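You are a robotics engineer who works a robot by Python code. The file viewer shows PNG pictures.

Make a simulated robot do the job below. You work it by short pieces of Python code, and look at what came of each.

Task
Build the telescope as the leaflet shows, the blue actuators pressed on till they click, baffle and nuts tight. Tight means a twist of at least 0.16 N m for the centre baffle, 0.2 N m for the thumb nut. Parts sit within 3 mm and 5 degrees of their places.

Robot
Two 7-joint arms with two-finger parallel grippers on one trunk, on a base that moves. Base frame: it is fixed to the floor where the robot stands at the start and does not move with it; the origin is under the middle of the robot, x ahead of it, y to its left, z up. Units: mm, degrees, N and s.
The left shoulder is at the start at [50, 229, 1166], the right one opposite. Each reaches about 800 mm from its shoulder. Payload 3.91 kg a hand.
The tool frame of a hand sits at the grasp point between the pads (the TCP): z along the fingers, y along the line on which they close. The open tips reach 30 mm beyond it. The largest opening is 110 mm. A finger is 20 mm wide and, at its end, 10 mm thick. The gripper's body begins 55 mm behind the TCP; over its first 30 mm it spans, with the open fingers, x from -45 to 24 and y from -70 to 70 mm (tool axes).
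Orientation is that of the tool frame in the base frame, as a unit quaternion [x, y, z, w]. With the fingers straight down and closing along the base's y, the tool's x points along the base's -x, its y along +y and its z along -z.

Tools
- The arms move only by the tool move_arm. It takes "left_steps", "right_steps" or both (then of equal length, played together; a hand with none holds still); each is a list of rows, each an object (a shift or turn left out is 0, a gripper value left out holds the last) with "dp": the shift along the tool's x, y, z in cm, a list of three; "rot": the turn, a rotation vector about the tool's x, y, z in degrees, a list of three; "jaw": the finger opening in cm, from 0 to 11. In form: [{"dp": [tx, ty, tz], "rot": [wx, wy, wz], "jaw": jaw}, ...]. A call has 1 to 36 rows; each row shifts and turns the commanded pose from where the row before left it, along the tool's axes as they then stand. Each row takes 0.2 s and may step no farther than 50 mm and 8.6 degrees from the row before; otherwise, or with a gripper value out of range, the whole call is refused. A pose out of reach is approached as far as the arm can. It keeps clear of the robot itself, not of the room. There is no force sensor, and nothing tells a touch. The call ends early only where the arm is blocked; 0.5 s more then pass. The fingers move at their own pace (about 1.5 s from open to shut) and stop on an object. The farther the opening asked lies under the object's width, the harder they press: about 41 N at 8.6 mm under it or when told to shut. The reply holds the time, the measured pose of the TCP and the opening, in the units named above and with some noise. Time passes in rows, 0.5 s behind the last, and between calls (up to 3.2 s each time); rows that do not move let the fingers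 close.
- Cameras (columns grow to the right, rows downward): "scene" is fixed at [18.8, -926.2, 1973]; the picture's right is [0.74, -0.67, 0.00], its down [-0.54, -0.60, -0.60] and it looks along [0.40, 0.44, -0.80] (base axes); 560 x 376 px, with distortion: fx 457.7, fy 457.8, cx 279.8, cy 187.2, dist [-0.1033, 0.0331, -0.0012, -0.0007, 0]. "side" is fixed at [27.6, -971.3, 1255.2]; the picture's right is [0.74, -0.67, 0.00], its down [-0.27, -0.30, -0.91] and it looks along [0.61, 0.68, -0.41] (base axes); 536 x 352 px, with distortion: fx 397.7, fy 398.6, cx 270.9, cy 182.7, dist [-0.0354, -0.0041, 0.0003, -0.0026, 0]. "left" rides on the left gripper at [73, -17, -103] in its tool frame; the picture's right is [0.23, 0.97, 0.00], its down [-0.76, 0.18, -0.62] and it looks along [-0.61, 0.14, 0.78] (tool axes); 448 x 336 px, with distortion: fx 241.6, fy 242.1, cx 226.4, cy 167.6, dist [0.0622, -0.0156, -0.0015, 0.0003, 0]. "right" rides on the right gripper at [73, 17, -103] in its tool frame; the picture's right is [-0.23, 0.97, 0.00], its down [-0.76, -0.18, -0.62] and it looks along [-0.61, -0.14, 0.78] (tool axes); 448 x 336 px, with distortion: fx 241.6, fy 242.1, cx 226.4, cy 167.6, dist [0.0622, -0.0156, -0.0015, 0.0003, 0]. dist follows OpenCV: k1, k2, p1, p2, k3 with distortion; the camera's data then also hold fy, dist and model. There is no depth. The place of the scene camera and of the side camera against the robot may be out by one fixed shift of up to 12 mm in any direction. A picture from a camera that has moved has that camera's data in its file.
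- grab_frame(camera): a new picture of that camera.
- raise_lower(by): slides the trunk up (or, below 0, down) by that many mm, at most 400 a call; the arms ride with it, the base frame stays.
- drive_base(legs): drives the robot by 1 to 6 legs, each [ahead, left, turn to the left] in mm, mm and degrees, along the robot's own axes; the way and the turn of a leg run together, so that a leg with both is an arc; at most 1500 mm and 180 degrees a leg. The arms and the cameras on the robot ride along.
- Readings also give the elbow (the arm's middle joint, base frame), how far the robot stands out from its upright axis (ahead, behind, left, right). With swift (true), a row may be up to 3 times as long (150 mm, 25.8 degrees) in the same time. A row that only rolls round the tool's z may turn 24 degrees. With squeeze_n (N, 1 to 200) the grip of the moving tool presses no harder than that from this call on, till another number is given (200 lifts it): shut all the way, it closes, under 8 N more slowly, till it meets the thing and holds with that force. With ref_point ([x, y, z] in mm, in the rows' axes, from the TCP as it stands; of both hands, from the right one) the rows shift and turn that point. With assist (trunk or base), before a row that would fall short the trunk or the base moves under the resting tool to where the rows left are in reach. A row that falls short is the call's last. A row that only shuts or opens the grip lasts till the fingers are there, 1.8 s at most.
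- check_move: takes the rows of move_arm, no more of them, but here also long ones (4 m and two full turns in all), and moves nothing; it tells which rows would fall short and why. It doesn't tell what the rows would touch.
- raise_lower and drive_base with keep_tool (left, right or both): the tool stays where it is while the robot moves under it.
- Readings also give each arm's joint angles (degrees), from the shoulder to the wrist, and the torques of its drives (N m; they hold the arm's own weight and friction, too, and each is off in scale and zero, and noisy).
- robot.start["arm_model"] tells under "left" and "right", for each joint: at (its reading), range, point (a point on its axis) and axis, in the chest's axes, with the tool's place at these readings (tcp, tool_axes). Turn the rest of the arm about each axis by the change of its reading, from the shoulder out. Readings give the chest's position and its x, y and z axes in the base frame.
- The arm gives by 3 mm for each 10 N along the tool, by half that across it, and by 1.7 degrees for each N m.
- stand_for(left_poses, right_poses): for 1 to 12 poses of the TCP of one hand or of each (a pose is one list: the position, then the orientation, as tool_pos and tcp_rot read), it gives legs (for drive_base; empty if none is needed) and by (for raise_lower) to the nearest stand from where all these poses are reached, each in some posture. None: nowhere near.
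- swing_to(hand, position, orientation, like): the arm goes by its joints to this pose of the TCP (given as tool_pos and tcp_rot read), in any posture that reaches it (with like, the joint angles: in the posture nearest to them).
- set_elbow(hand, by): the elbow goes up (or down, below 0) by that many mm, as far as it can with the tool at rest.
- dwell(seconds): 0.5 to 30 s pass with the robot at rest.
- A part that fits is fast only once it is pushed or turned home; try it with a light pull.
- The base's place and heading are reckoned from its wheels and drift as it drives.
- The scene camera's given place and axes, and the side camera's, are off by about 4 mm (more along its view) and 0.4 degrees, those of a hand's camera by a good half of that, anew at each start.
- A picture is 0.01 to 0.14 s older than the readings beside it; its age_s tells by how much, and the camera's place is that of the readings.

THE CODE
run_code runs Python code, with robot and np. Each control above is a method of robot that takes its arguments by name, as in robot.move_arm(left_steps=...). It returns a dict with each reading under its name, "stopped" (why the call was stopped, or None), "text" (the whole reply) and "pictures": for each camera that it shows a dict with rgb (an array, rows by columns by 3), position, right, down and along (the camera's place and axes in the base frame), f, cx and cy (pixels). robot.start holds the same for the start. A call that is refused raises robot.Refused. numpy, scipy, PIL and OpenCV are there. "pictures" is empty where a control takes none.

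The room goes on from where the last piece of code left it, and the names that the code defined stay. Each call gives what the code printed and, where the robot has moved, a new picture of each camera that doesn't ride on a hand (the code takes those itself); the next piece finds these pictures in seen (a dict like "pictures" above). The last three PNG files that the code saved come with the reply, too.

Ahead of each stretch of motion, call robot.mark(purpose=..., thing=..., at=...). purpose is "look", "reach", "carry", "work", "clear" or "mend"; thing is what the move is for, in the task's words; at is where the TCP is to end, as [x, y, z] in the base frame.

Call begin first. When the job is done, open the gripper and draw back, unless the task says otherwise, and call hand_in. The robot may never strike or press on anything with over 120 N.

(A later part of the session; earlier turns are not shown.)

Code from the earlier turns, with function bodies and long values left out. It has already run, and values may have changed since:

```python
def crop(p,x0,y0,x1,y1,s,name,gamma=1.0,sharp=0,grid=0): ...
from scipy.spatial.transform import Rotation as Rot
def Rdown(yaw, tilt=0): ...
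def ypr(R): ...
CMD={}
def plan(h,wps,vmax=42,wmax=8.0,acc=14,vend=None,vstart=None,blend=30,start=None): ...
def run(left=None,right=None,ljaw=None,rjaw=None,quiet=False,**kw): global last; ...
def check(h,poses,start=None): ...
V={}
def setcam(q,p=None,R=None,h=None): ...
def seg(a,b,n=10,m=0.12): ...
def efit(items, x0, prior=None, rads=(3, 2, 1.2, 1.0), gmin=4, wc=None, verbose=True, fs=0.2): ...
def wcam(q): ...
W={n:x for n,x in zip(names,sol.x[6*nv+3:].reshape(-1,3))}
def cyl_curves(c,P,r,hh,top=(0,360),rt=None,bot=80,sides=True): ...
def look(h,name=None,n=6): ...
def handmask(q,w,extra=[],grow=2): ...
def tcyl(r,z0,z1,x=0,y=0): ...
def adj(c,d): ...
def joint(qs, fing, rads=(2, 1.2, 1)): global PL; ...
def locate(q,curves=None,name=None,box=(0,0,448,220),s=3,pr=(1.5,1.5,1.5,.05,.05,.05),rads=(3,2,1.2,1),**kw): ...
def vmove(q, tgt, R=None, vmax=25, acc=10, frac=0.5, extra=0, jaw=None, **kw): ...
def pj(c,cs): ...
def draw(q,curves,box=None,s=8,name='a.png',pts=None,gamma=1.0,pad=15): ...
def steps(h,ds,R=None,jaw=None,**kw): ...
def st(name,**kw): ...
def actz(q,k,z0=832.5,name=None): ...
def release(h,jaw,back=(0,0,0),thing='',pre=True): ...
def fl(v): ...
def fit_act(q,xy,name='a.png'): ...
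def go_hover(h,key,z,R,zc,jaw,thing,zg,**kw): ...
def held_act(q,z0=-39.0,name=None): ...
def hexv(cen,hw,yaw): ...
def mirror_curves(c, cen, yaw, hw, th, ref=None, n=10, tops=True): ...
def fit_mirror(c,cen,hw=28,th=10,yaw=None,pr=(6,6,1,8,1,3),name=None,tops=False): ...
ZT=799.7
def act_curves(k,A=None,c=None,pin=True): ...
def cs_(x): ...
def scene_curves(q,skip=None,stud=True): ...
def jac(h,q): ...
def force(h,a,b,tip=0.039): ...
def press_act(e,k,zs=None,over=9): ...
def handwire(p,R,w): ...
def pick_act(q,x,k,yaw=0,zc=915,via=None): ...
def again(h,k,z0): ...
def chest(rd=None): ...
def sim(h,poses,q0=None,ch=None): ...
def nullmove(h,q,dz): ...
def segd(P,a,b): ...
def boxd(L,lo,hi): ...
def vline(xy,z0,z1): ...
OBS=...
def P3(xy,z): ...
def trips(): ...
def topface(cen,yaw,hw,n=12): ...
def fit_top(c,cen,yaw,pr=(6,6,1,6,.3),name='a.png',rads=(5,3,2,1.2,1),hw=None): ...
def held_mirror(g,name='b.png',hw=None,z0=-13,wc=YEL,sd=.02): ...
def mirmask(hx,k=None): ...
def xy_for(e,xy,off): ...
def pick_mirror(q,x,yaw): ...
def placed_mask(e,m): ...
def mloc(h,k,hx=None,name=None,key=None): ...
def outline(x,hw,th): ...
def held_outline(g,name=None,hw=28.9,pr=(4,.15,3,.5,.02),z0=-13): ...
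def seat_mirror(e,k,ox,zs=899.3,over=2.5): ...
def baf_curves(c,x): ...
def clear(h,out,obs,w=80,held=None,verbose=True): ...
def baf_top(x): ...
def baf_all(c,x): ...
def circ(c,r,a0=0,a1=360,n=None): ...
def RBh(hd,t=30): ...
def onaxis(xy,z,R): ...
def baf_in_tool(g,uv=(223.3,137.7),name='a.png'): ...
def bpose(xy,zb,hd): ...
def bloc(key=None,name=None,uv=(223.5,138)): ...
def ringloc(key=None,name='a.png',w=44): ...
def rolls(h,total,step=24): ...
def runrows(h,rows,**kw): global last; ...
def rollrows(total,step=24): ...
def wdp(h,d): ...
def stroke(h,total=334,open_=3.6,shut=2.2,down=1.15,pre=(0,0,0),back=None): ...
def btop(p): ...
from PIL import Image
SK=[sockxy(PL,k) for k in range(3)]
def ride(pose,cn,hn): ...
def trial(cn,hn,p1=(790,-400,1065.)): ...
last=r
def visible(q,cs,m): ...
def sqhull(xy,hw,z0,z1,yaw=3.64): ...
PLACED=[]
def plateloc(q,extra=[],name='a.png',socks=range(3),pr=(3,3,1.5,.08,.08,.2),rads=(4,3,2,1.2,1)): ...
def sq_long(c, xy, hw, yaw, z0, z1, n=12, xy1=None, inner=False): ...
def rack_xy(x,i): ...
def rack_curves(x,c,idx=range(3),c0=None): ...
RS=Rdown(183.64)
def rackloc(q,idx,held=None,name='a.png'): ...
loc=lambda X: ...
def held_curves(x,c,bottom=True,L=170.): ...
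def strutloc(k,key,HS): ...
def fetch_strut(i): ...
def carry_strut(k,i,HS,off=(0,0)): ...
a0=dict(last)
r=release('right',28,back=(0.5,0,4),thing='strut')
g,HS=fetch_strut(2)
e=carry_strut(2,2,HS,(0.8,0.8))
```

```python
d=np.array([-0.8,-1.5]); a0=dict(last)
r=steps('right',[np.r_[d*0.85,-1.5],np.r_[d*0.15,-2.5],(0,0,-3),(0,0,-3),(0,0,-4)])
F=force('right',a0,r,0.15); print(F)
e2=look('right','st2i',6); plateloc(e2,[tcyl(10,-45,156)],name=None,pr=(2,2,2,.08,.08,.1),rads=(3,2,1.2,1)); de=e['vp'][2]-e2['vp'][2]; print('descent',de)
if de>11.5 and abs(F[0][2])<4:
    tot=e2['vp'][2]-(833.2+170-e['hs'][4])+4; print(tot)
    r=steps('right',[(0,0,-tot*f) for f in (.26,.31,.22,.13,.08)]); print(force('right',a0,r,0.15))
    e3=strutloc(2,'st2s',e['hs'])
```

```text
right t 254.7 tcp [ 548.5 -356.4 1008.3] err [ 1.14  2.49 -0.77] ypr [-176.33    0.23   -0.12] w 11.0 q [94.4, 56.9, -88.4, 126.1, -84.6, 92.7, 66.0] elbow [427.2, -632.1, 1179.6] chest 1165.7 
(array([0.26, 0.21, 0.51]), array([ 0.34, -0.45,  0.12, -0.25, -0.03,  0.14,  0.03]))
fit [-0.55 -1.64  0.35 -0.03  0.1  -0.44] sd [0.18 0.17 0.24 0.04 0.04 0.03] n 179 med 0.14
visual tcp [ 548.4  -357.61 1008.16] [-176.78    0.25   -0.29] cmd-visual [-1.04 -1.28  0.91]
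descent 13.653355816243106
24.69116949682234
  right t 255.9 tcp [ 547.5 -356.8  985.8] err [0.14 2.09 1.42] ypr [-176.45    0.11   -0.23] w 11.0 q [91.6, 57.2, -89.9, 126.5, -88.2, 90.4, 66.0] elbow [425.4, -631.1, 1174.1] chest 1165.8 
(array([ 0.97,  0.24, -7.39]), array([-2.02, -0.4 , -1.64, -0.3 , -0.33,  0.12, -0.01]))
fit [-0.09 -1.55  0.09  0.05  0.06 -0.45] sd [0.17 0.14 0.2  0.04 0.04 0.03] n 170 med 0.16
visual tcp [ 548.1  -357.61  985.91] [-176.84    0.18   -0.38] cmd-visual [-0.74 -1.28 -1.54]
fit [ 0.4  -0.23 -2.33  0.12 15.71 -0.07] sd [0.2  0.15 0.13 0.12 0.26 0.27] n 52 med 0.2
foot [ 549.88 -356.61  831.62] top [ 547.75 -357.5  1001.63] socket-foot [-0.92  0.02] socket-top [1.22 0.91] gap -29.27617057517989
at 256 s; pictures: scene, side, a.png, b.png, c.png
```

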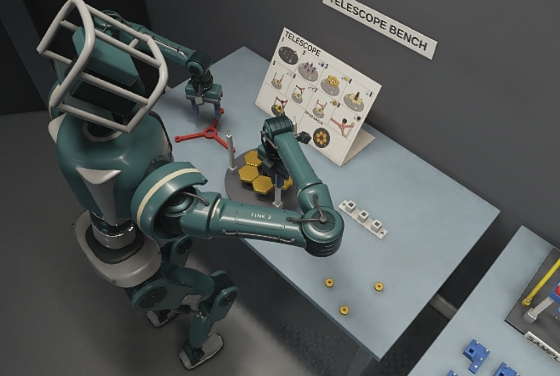

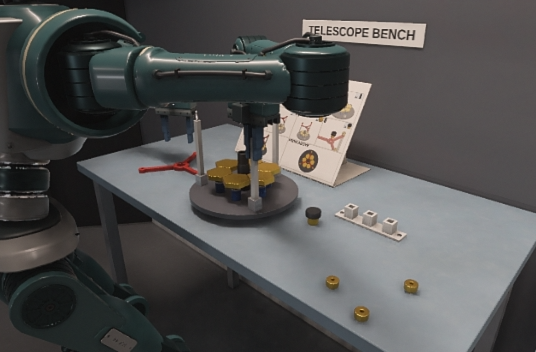

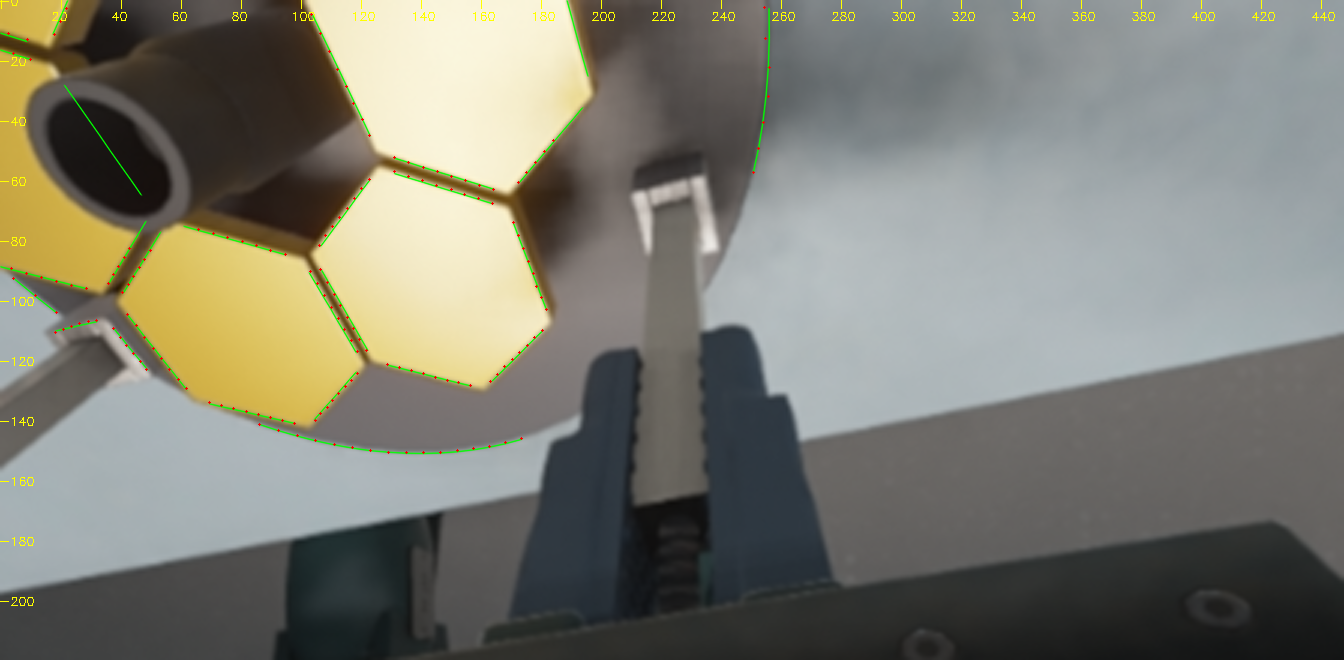

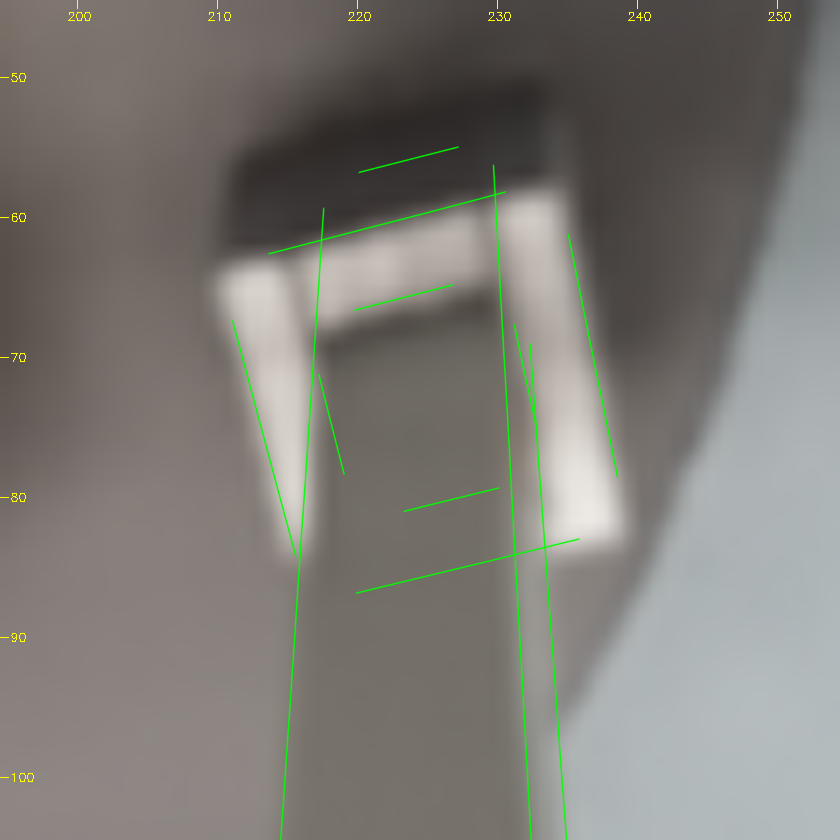

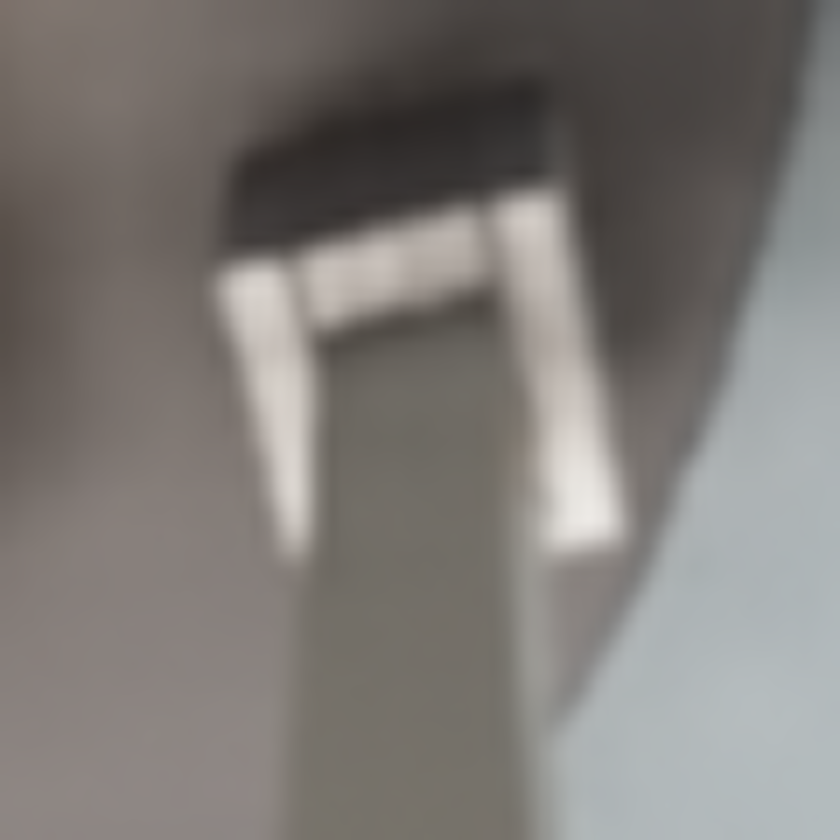

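```python
def spider_curves(x,c,z0=None,arms=range(3),bot=True):
    # x: cx,cy,yaw,ztop,Rhub,rhub,arm hw,Reye,rhole,Rarm
    cen=np.r_[x[:2],x[3]]; cs=[circ(cen,x[5],0,350,36)]; z0=ZT if z0 is None else z0
    for k in range(3):
        a=x[2]+120*k; cs.append(circ(cen,x[4],a+22,a+98,10))
        if k not in arms: continue
        u=np.array([np.cos(np.radians(a)),np.sin(np.radians(a)),0]); v=np.array([-u[1],u[0],0]); E_=cen+u*x[9]
        for s in (1,-1):
            cs.append(seg(cen+u*26+s*x[6]*v,cen+u*100+s*x[6]*v,14,0.01))
        cs.append(circ(E_,x[7],a-135,a+135,20)); cs.append(circ(E_,x[8],0,330,12))
    return cs
ql=V['sp1']; cl=wcam(ql); cl['mask']=handmask(ql,64)
x0=np.array([595.5,52,33.8,808.5,22,13,5,10.5,3.8,115])
draw(cl,spider_curves(x0,cl),(100,0,420,200),4,'a.png')
views=[cl]
for key in ('st1e','st0s'):
    q=V[key]; c=dict(q['cam']); c['mask']=handmask(q,11,[tcyl(10,-45,156)]); views.append(c)
draw(views[1],spider_curves(x0,cl),(0,110,150,220),7,'b.png'); draw(views[2],spider_curves(x0,cl),(0,0,150,140),7,'c.png')
```

```text
at 256 s; pictures: a.png, b.png, c.png
```

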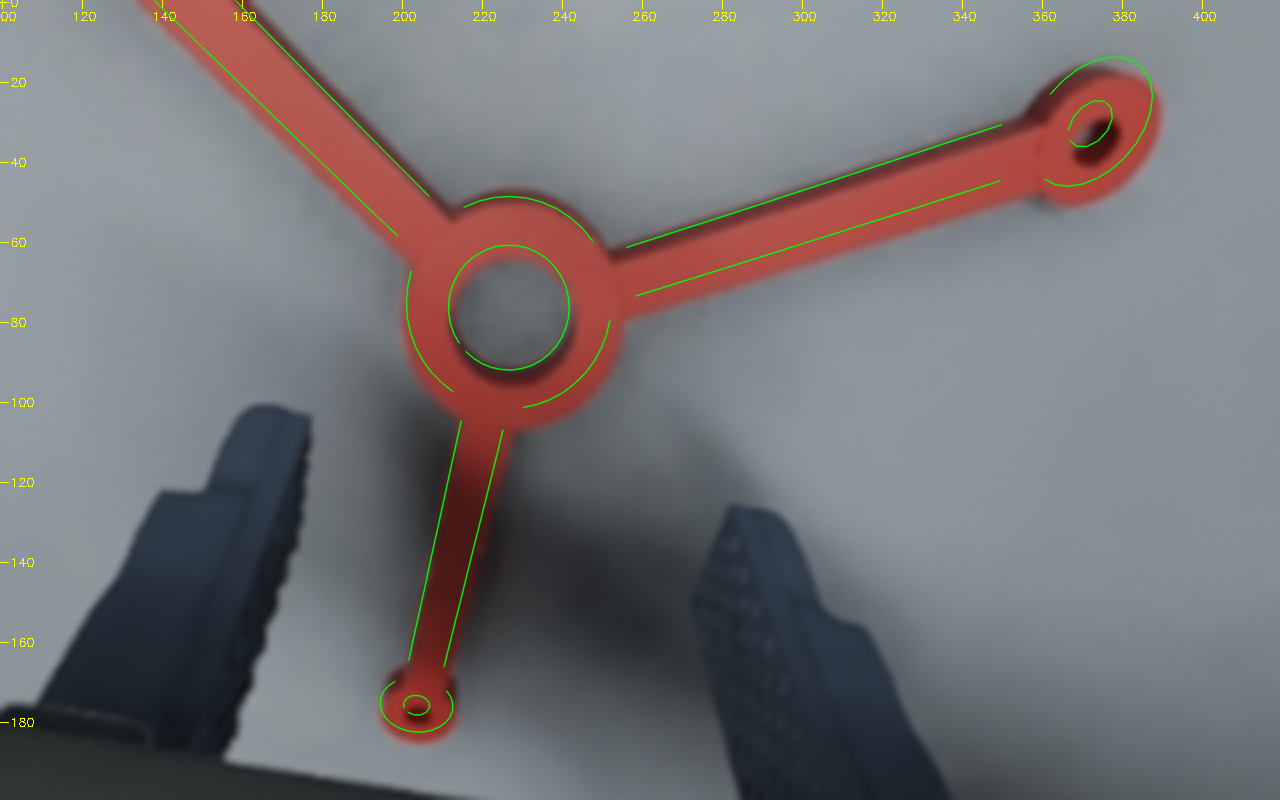

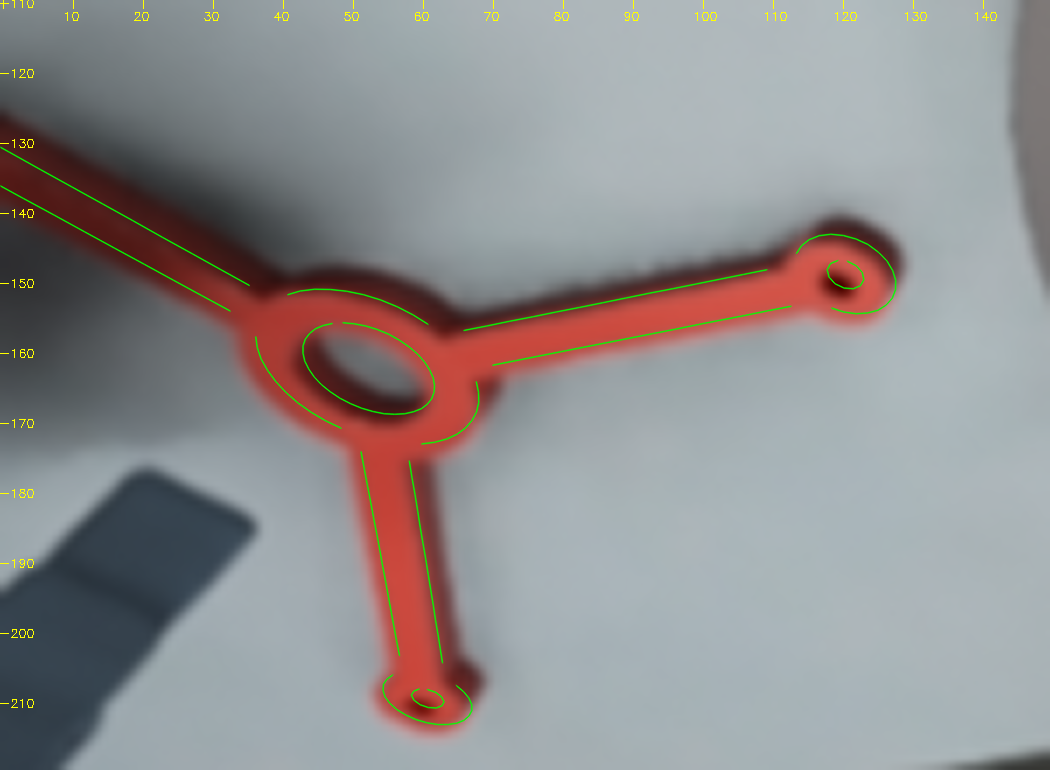

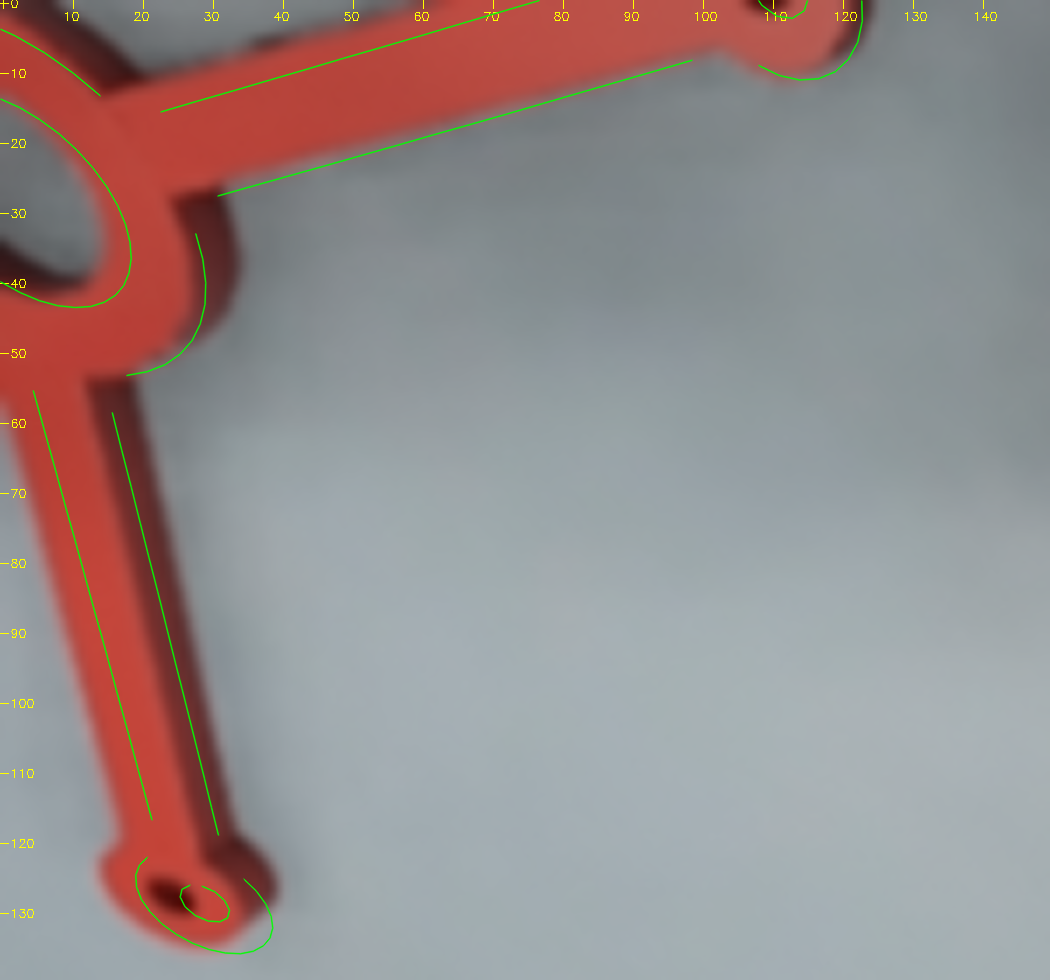

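```python
def spider_curves(x,c,arms=range(3),bot=True,ref=None):
    # x: cx,cy,yaw,ztop,Rhub,rhub,arm hw,Reye,rhole,Rarm,thick ; ref: fixed parameters that decide what is visible
    ref=x if ref is None else ref
    def build(x):
        cen=np.r_[x[:2],x[3]]; out=[]
        for a in range(0,360,60):
            P=circ(cen,x[5],a,a+52,6); out.append((P,(cen-P.mean(0))))
        for k in range(3):
            a=x[2]+120*k
            for b in (22,62): P=circ(cen,x[4],a+b,a+b+36,5); out.append((P,P.mean(0)-cen))
            if k not in arms: continue
            u=np.array([np.cos(np.radians(a)),np.sin(np.radians(a)),0]); v=np.array([-u[1],u[0],0]); E_=cen+u*x[9]
            for s in (1,-1): out.append((seg(cen+u*27+s*x[6]*v,cen+u*100+s*x[6]*v,14,0.01),s*v))
            for b in (-135,-65,5,75): P=circ(E_,x[7],a+b,a+b+60,5); out.append((P,P.mean(0)-E_))
            out.append((circ(E_,x[8],0,330,12),None))
        return out
    cs=[]
    for (P,n),(P0,n0) in zip(build(x),build(ref)):
        cs.append(P)
        if bot and n0 is not None:
            d=c['T']-P0.mean(0)
            if d@n0/np.linalg.norm(n0)/d[2]>0.22: cs.append(P-[0,0,x[10]])
    return cs
x0=np.array([597.5,52.6,33.8,809,23,13,5.5,10.5,3.8,115,9.])
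for it in range(2):
    ref=x0.copy()
    SP,E=efit([(cl,lambda x:pj(cl,spider_curves(x,cl,ref=ref)))],x0,[3,3,1,3,2,2,2,2,1,.001,3],rads=(2.5,2,1.2,1),gmin=3); x0=SP
draw(cl,spider_curves(SP,cl),(100,0,420,200),4,'a.png',E[0]); draw(cl,spider_curves(SP,cl),(340,5,400,60),14,'b.png',E[0],gamma=0.7); crop(cl,340,5,400,60,14,'c.png',gamma=0.6)
```

```text
fit [596.37  54.34  33.58 811.41  23.72  13.64   5.9   10.87   4.03 115.    11.62] sd [0.02 0.04 0.01 0.09 0.04 0.03 0.02 0.04 0.04 0.   0.13] n 255 med 0.11
fit [596.37  54.34  33.58 811.41  23.72  13.65   5.9   10.86   4.03 115.    11.66] sd [0.02 0.04 0.01 0.09 0.04 0.03 0.02 0.04 0.04 0.   0.13] n 247 med 0.11
at 256 s; pictures: a.png, b.png, c.png
```

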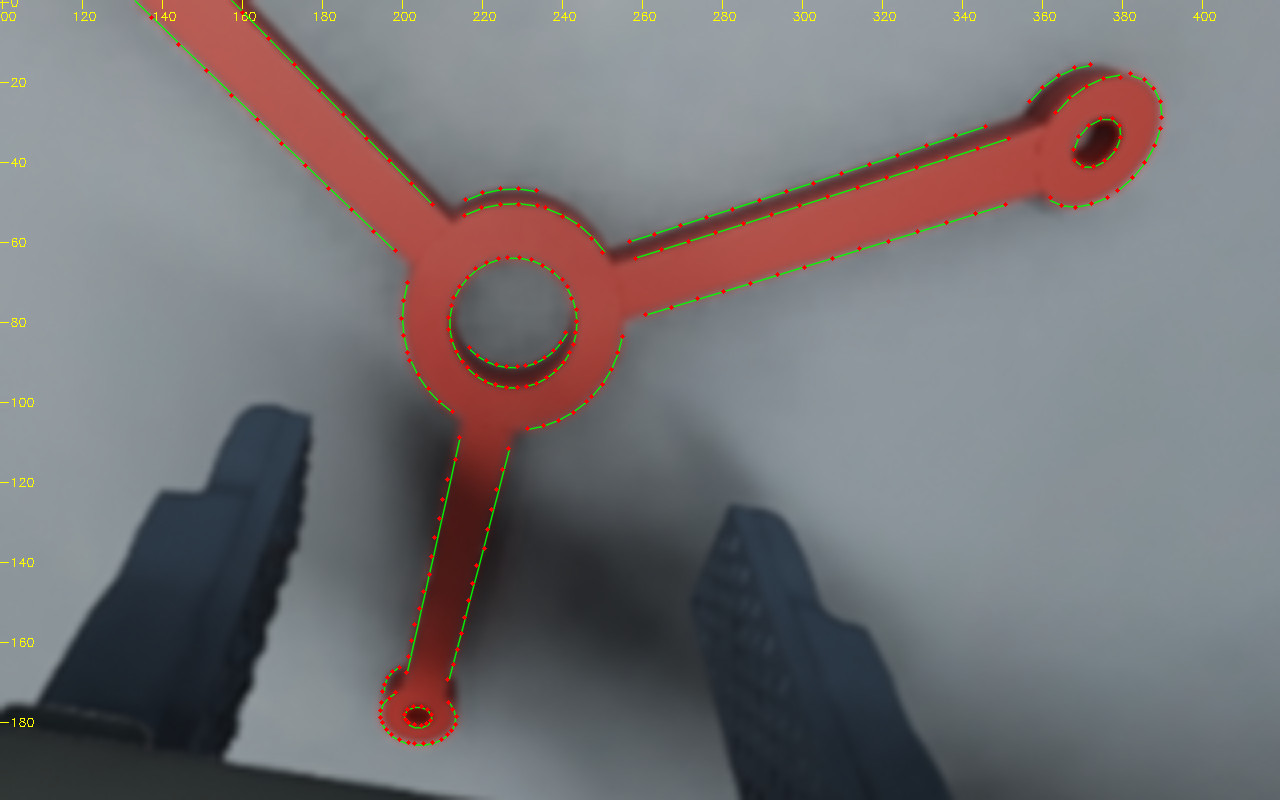

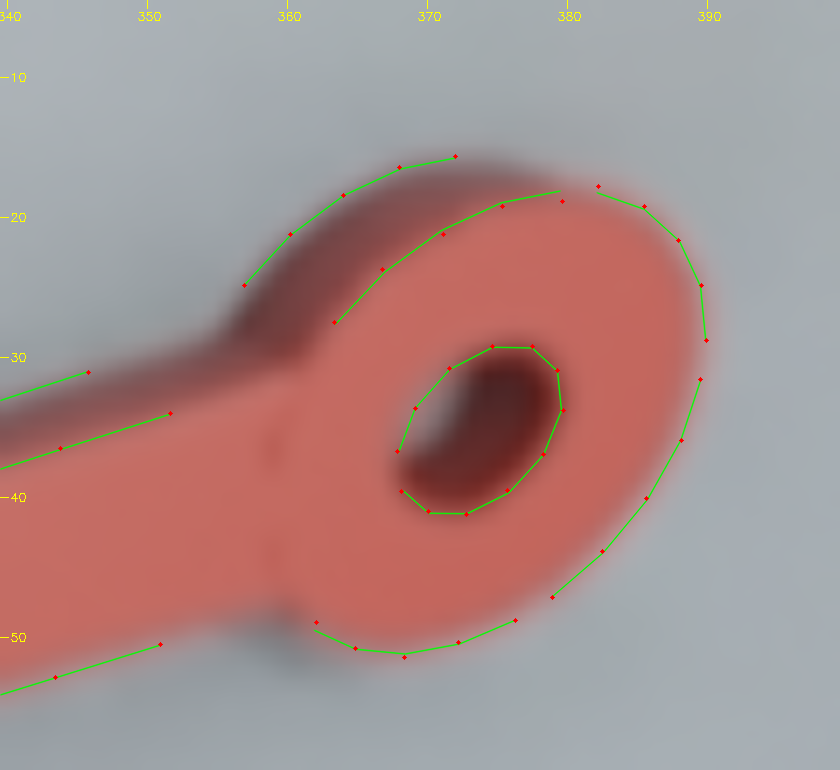

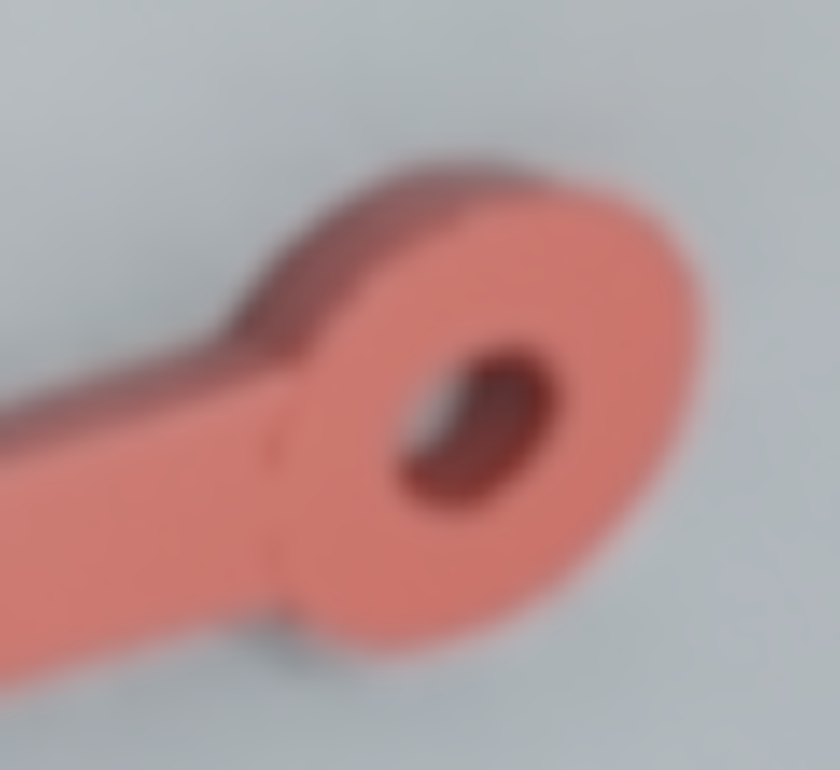

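```python
def nut_curves(c,xy,zb,r,hh,rh,rt=None):
    cs=cyl_curves(c,P3(xy,zb),r,hh,rt=rt,bot=60); cs.append(circ(P3(xy,zb+hh),rh,0,330,12)); return cs
vs={}
for key in ('rk1','st1g','st2g'):
    q=V[key]; c=dict(q['cam']); c['mask']=handmask(q,q['w']+1); vs[key]=c
N3,E=efit([(c,(lambda x,c=c:pj(c,nut_curves(c,x[:2],x[2],x[3],x[4],x[5])))) for c in vs.values()],[592.6,-729.6,799.7,12,14,3],[4,4,.5,2,4,1],rads=(4,3,2,1.2,1),gmin=3)
ims=[draw(c,nut_curves(c,N3[:2],*N3[2:]),pts=e_,name=None) for c,e_ in zip(vs.values(),E)]
h_=min(i.shape[0] for i in ims); Image.fromarray(np.hstack([i[:h_] for i in ims])).save('a.png')
c=vs['rk1']; NP={}
for nm in ('n1','n2','n3'):
    x,E=efit([(c,lambda x:pj(c,nut_curves(c,x,*N3[2:])))],W[nm][:2],[5,5],rads=(4,3,2,1.2,1),gmin=3); NP[nm]=x
crop(V['st2g'],325,138,367,178,20,'b.png')
crop(V['st1s'],385,65,448,120,14,'c.png',gamma=0.7)
```

```text
fit [ 592.29 -730.49  798.32   11.64   16.77    3.35] sd [0.21 0.17 0.3  0.04 0.16 0.09] n 277 med 0.39
fit [ 497.86 -629.12] sd [0.12 0.11] n 83 med 0.32
fit [ 469.89 -713.14] sd [0.12 0.1 ] n 79 med 0.23
fit [ 591.24 -730.52] sd [0.07 0.08] n 91 med 0.31
at 256 s; pictures: a.png, b.png, c.png
```

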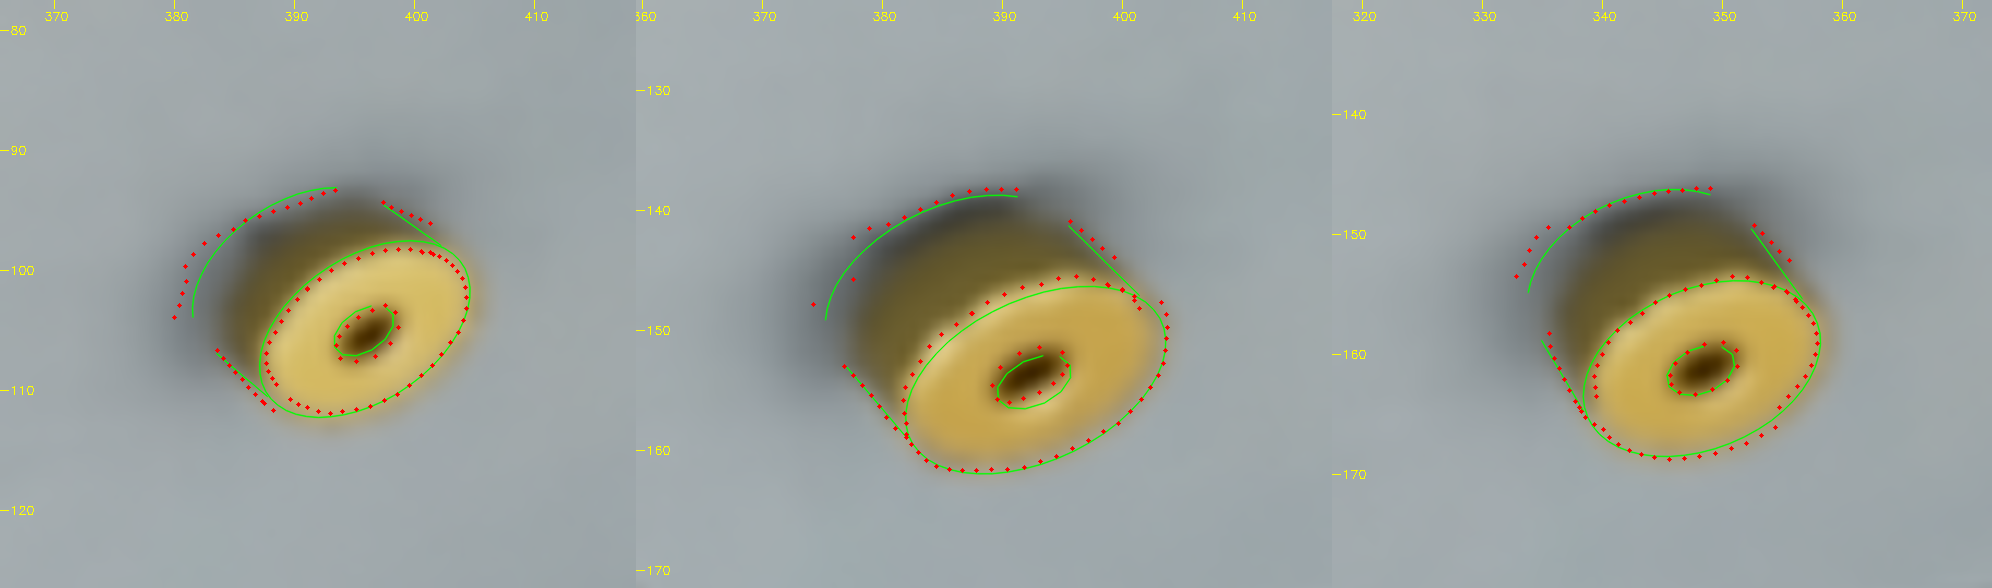

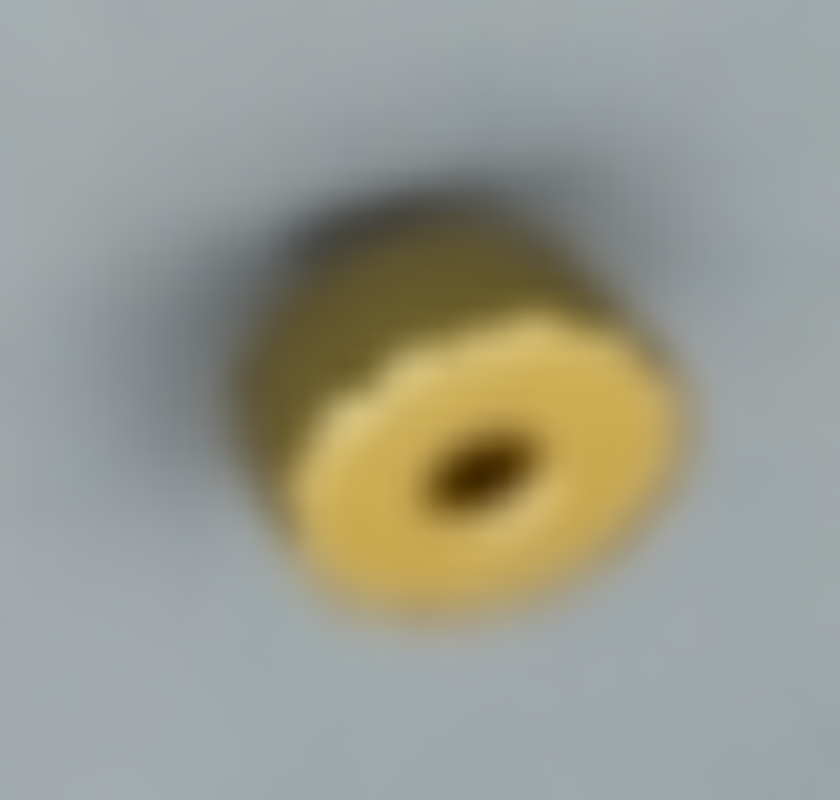

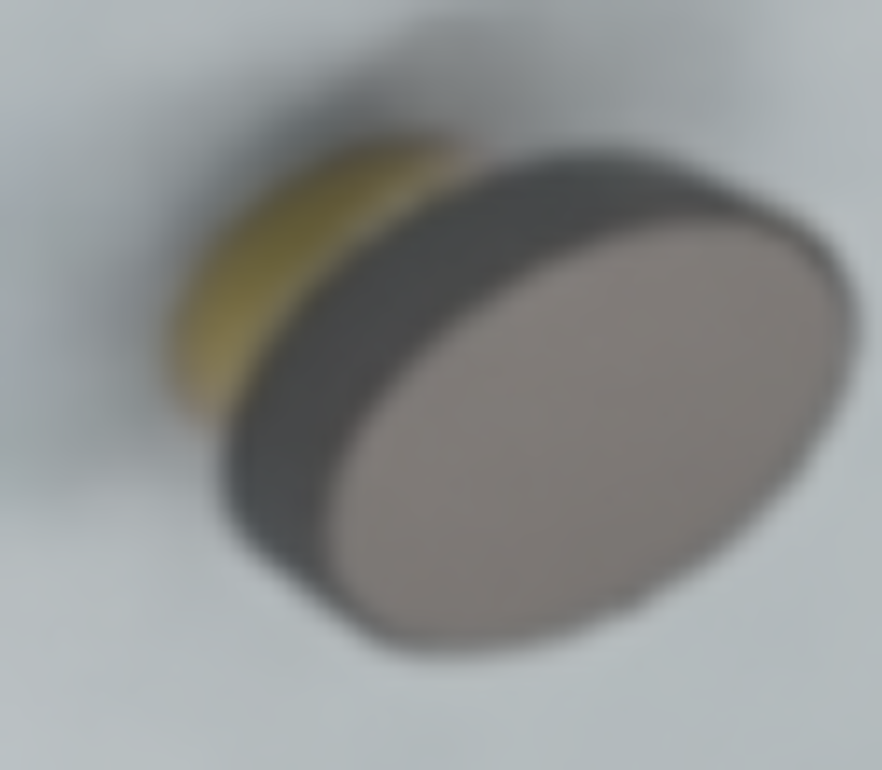

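```python
PLACED.append(2); OBS['struts']=(np.vstack([vline(SK[j],835,1027) for j in range(3)]),7)
r=release('right',30,back=(0.7,0.5,3),thing='strut')
NP={'n1':np.array([498.5,-629.4]),'n2':np.array([470.5,-713.0]),'n3':np.array([592.2,-730.2])}
p0=CMD['right'][0]
pr_=plan('right',[(P3(p0[:2],1085),RS,22),(P3(NP['n1']+[12,70],1040),Rdown(245),90),(P3(NP['n1'],905),Rdown(302),25),(P3(NP['n1'],860),Rdown(305))],vmax=44,acc=13)
u=np.array([np.cos(np.radians(SP[2])),np.sin(np.radians(SP[2]))]); GS=SP[:2]+4.5*u; RL=Rdown(SP[2]+0.15)
pl_=plan('left',[(P3(GS,890),RL,10),(P3(GS,843),RL)],vmax=20,acc=8)
print(len(pr_),len(pl_),check('right',pr_),check('left',pl_)); o=sim('right',pr_); clear('right',o,OBS,w=30); print(np.round([p for p,R in pr_]))
```

```text
22 6 every row is in reach every row is in reach
{'struts': (4, 'body', 0), 'leaflet': (298, 'cam', 0), 'baffle': (78, 'fing', 0), 'mirrors': (82, 'fing', 0)} joint margins [68. 48. 44. 18. 66. 12. 65.] end q [  80.   96. -103.  112.  -98.   68. -107.] elbow [ 228. -694. 1163.]
[[ 548. -358. 1000.]
 [ 548. -358. 1024.]
 [ 548. -358. 1061.]
 [ 545. -372. 1081.]
 [ 541. -396. 1077.]
 [ 536. -421. 1071.]
 [ 532. -447. 1065.]
 [ 527. -472. 1060.]
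 [ 522. -496. 1053.]
 [ 518. -517. 1045.]
 [ 515. -536. 1035.]
 [ 512. -554. 1023.]
 [ 509. -569. 1008.]
 [ 507. -582.  993.]
 [ 505. -593.  975.]
 [ 503. -602.  957.]
 [ 502. -612.  939.]
 [ 500. -621.  922.]
 [ 499. -625.  911.]
 [ 499. -629.  887.]
 [ 498. -629.  869.]
 [ 498. -629.  860.]]
at 257 s; pictures: scene, side
```

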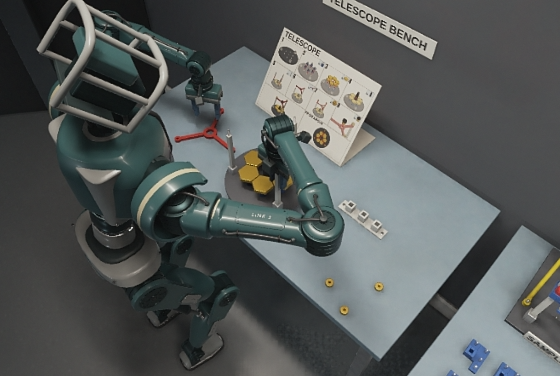

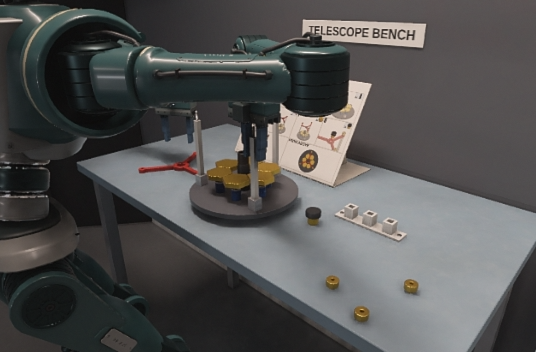

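```python
robot.mark(purpose='reach',thing='spider and thumb nut',at=fl(P3(GS,833)))
r=run(left=pl_,right=pr_,ljaw=60,rjaw={5:40})
sl=look('left','sp2',8); nr=look('right','n1h',8)
cl=wcam(sl); cl['mask']=handmask(sl,60); ref=SP.copy()
x,E=efit([(cl,lambda x:pj(cl,spider_curves(np.r_[x,SP[4:]],cl,ref=ref)))],SP[:4],[3,3,1,3],rads=(4,3,2,1.2,1),gmin=3); SP2=np.r_[x,SP[4:]]
draw(cl,spider_curves(SP2,cl),(0,0,448,230),3,'a.png',E[0]); print('left tm',sl['tm'],'cmd',CMD['left'][0],ypr(sl['tR']),'rel',SP2[[0,1,3]]-sl['tm'])
c=wcam(nr); c['mask']=handmask(nr,40)
x,E=efit([(c,lambda x:pj(c,nut_curves(c,x[:2],x[2],x[3],x[4],x[5])))],np.r_[NP['n1'],799.7,12,14,3.2],[4,4,.7,1,2,1],rads=(5,3,2,1.2,1),gmin=3)
draw(c,nut_curves(c,x[:2],*x[2:]),pts=E[0],name='b.png'); print('right tm',nr['tm'],'cmd',CMD['right'][0]); crop(nr,195,70,255,130,14,'c.png',gamma=0.7); xn=x
```

```text
left t 261.8 tcp [598.6  56.3 843.8] err [-1.51 -0.53  0.8 ] ypr [33.83  0.14  0.08] w 59.9 q [88.0, 48.4, -112.0, 109.7, 80.3, -68.6, 96.9] elbow [454.3, 295.7, 1147.5] chest 1163.3 
  right t 261.8 tcp [ 495.9 -627.2  858.4] err [-2.6  2.2 -1.6] ypr [-55.03  -0.15  -0.21] w 39.9 q [72.8, 95.9, -96.3, 112.2, -97.6, 68.0, -106.9] elbow [229.9, -692.6, 1164.4] chest 1163.3 
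fit [595.82  54.16  33.56 811.37] sd [0.02 0.04 0.01 0.07] n 202 med 0.13
left tm [599.33  56.45 843.65] cmd [600.11  56.83 843.  ] [33.66  0.04  0.18] rel [ -3.51  -2.29 -32.28]
fit [ 500.35 -628.41  799.67   11.16   13.21    3.88] sd [0.14 0.31 0.7  0.06 0.18 0.05] n 90 med 0.15
right tm [ 496.64 -626.59  857.68] cmd [ 498.5 -629.4  860. ]
at 262 s; pictures: scene, side, a.png, b.png, c.png
```

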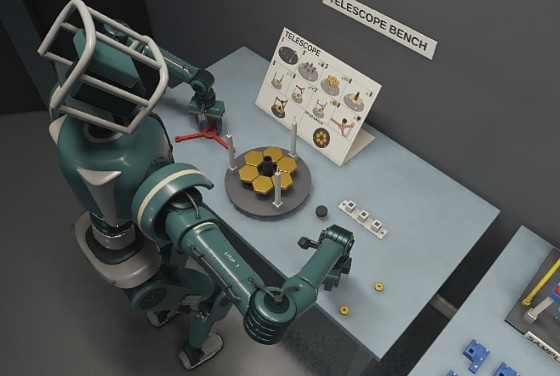

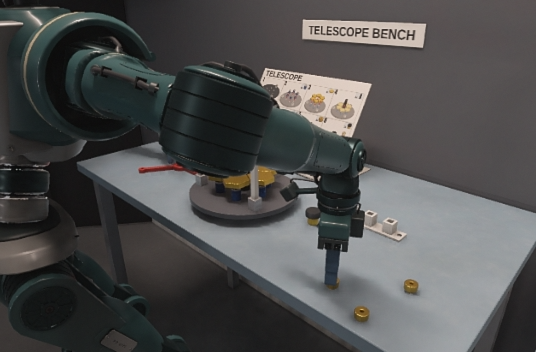

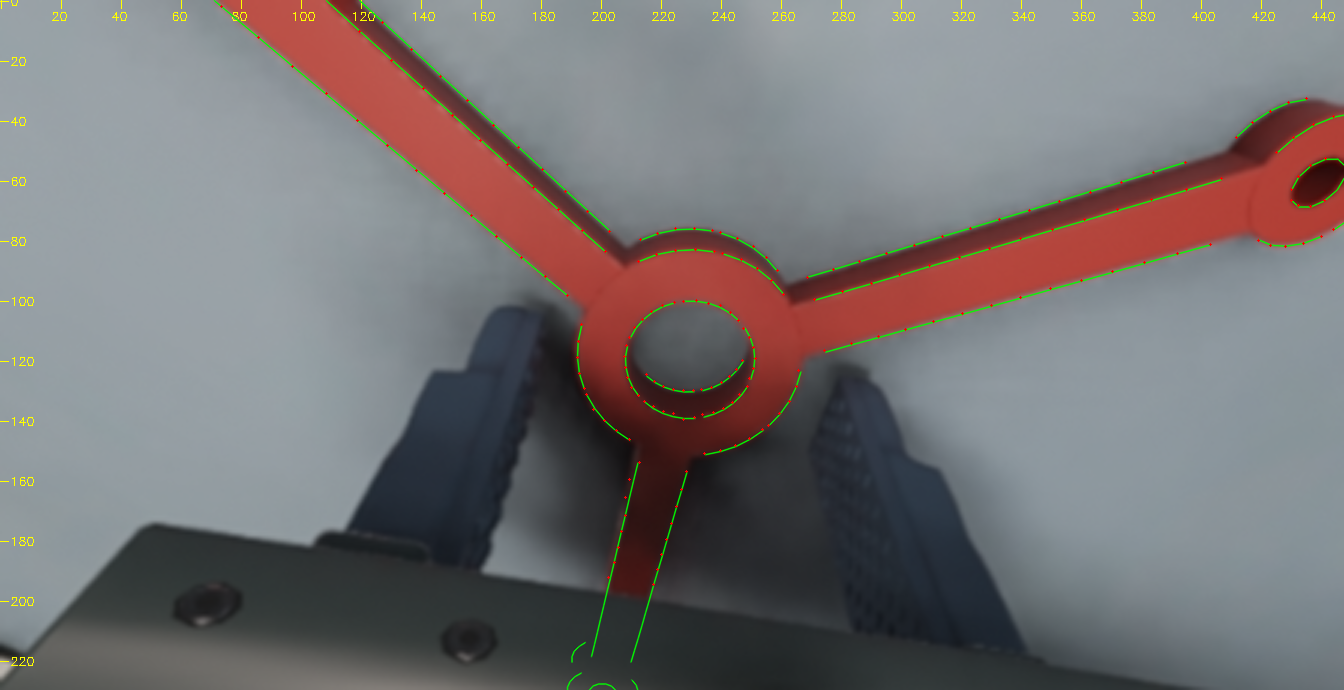

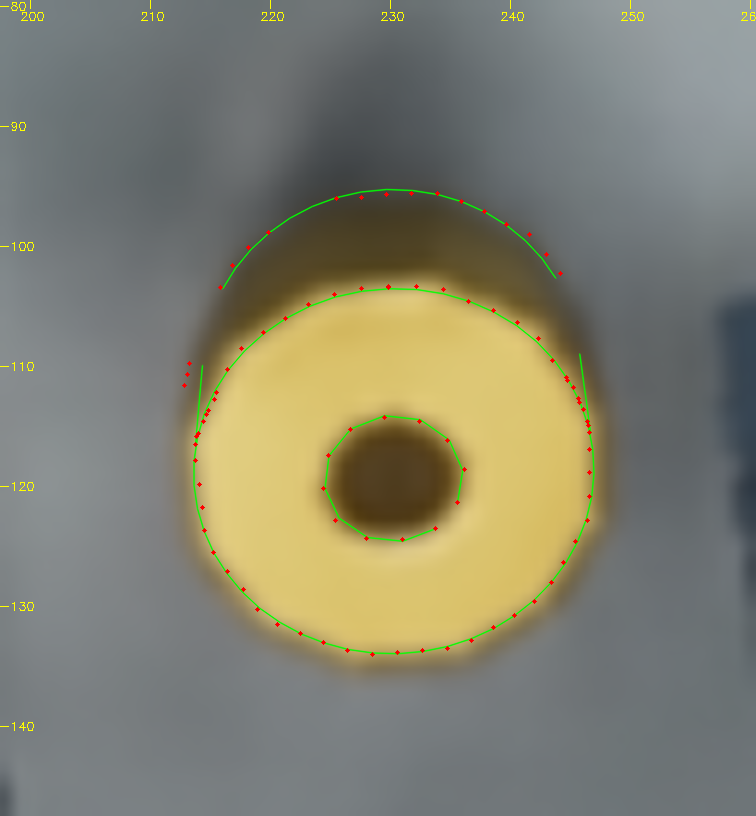

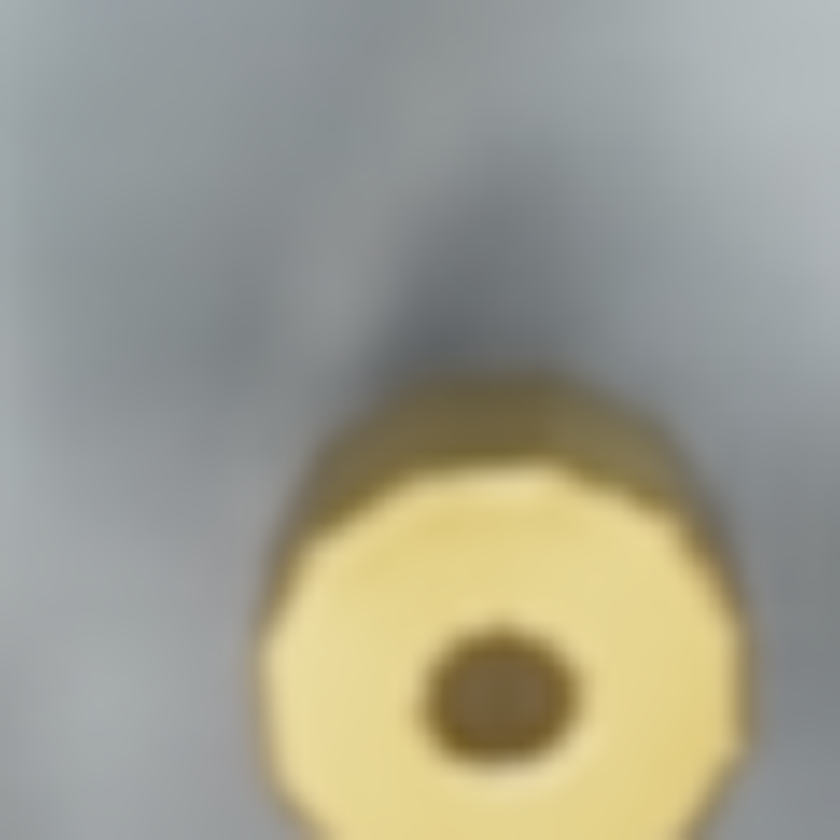

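```python
tl=CMD['left'][0]+np.r_[0.3*u,-11.5]; tr=CMD['right'][0]+np.r_[xn[:2]-nr['tm'][:2],-25.0]
robot.mark(purpose='reach',thing='spider and thumb nut',at=fl(tl))
pl_=plan('left',[(tl,RL)],vmax=12,acc=6); p0=CMD['right'][0]
pr_=plan('right',[(P3(tr[:2],p0[2]-10),CMD['right'][1],8),(tr,CMD['right'][1])],vmax=14,acc=8)
n=max(len(pl_),len(pr_))+2; pl_+=[pl_[-1]]*(n-len(pl_)); pr_+=[pr_[-1]]*(n-len(pr_))
r=run(left=pl_,right=pr_,ljaw={n-1:0},rjaw={n-1:0},squeeze_n=200)
sg=look('left','sp3',8); ng=look('right','n1g',8)
def spider_in_hand(q,x0,name='a.png',pr=(2,2,1,2,1,1)):
    c=setcam(q,np.zeros(3),Rdown(0)); c['mask']=handmask(q,q['w']+1); ref=np.r_[x0[:4],SP[4:]]
    def cs(x):
        Rt=Rot.from_euler('xy',x[4:6],degrees=True).as_matrix(); o=np.r_[x[:2],x[3]]
        return [(P-o)@Rt.T+o for P in spider_curves(np.r_[x[:4],SP[4:]],c,ref=ref)]
    x,E=efit([(c,lambda x:pj(c,cs(x)))],x0,pr,rads=(4,3,2,1.2,1),gmin=3); draw(c,cs(x),(0,0,448,230),3,name,E[0]); return x
SH=spider_in_hand(sg,np.array([-4.5,0,0,-20.8,0,0.]))
crop(ng,180,85,270,165,10,'b.png',gamma=0.7,grid=10)
```

```text
left t 263.9 tcp [600.4  56.6 831.9] err [ 0.04 -0.4   0.4 ] ypr [33.83  0.14  0.08] w 47.4 q [86.6, 47.9, -112.3, 108.5, 79.2, -67.5, 96.8] elbow [457.5, 290.5, 1141.5] chest 1163.2 
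  right t 263.9 tcp [ 500.7 -628.8  833.8] err [-1.51  2.41 -1.2 ] ypr [-55.03  -0.15  -0.21] w 22.8 q [70.6, 93.2, -98.0, 109.5, -98.6, 64.3, -106.5] elbow [240.3, -694.3, 1158.4] chest 1163.2 
fit [ -5.28  -0.07   0.   -20.93   0.12   0.08] sd [0.06 0.03 0.05 0.13 0.12 0.07] n 176 med 0.13
at 264 s; pictures: scene, side, a.png, b.png
```

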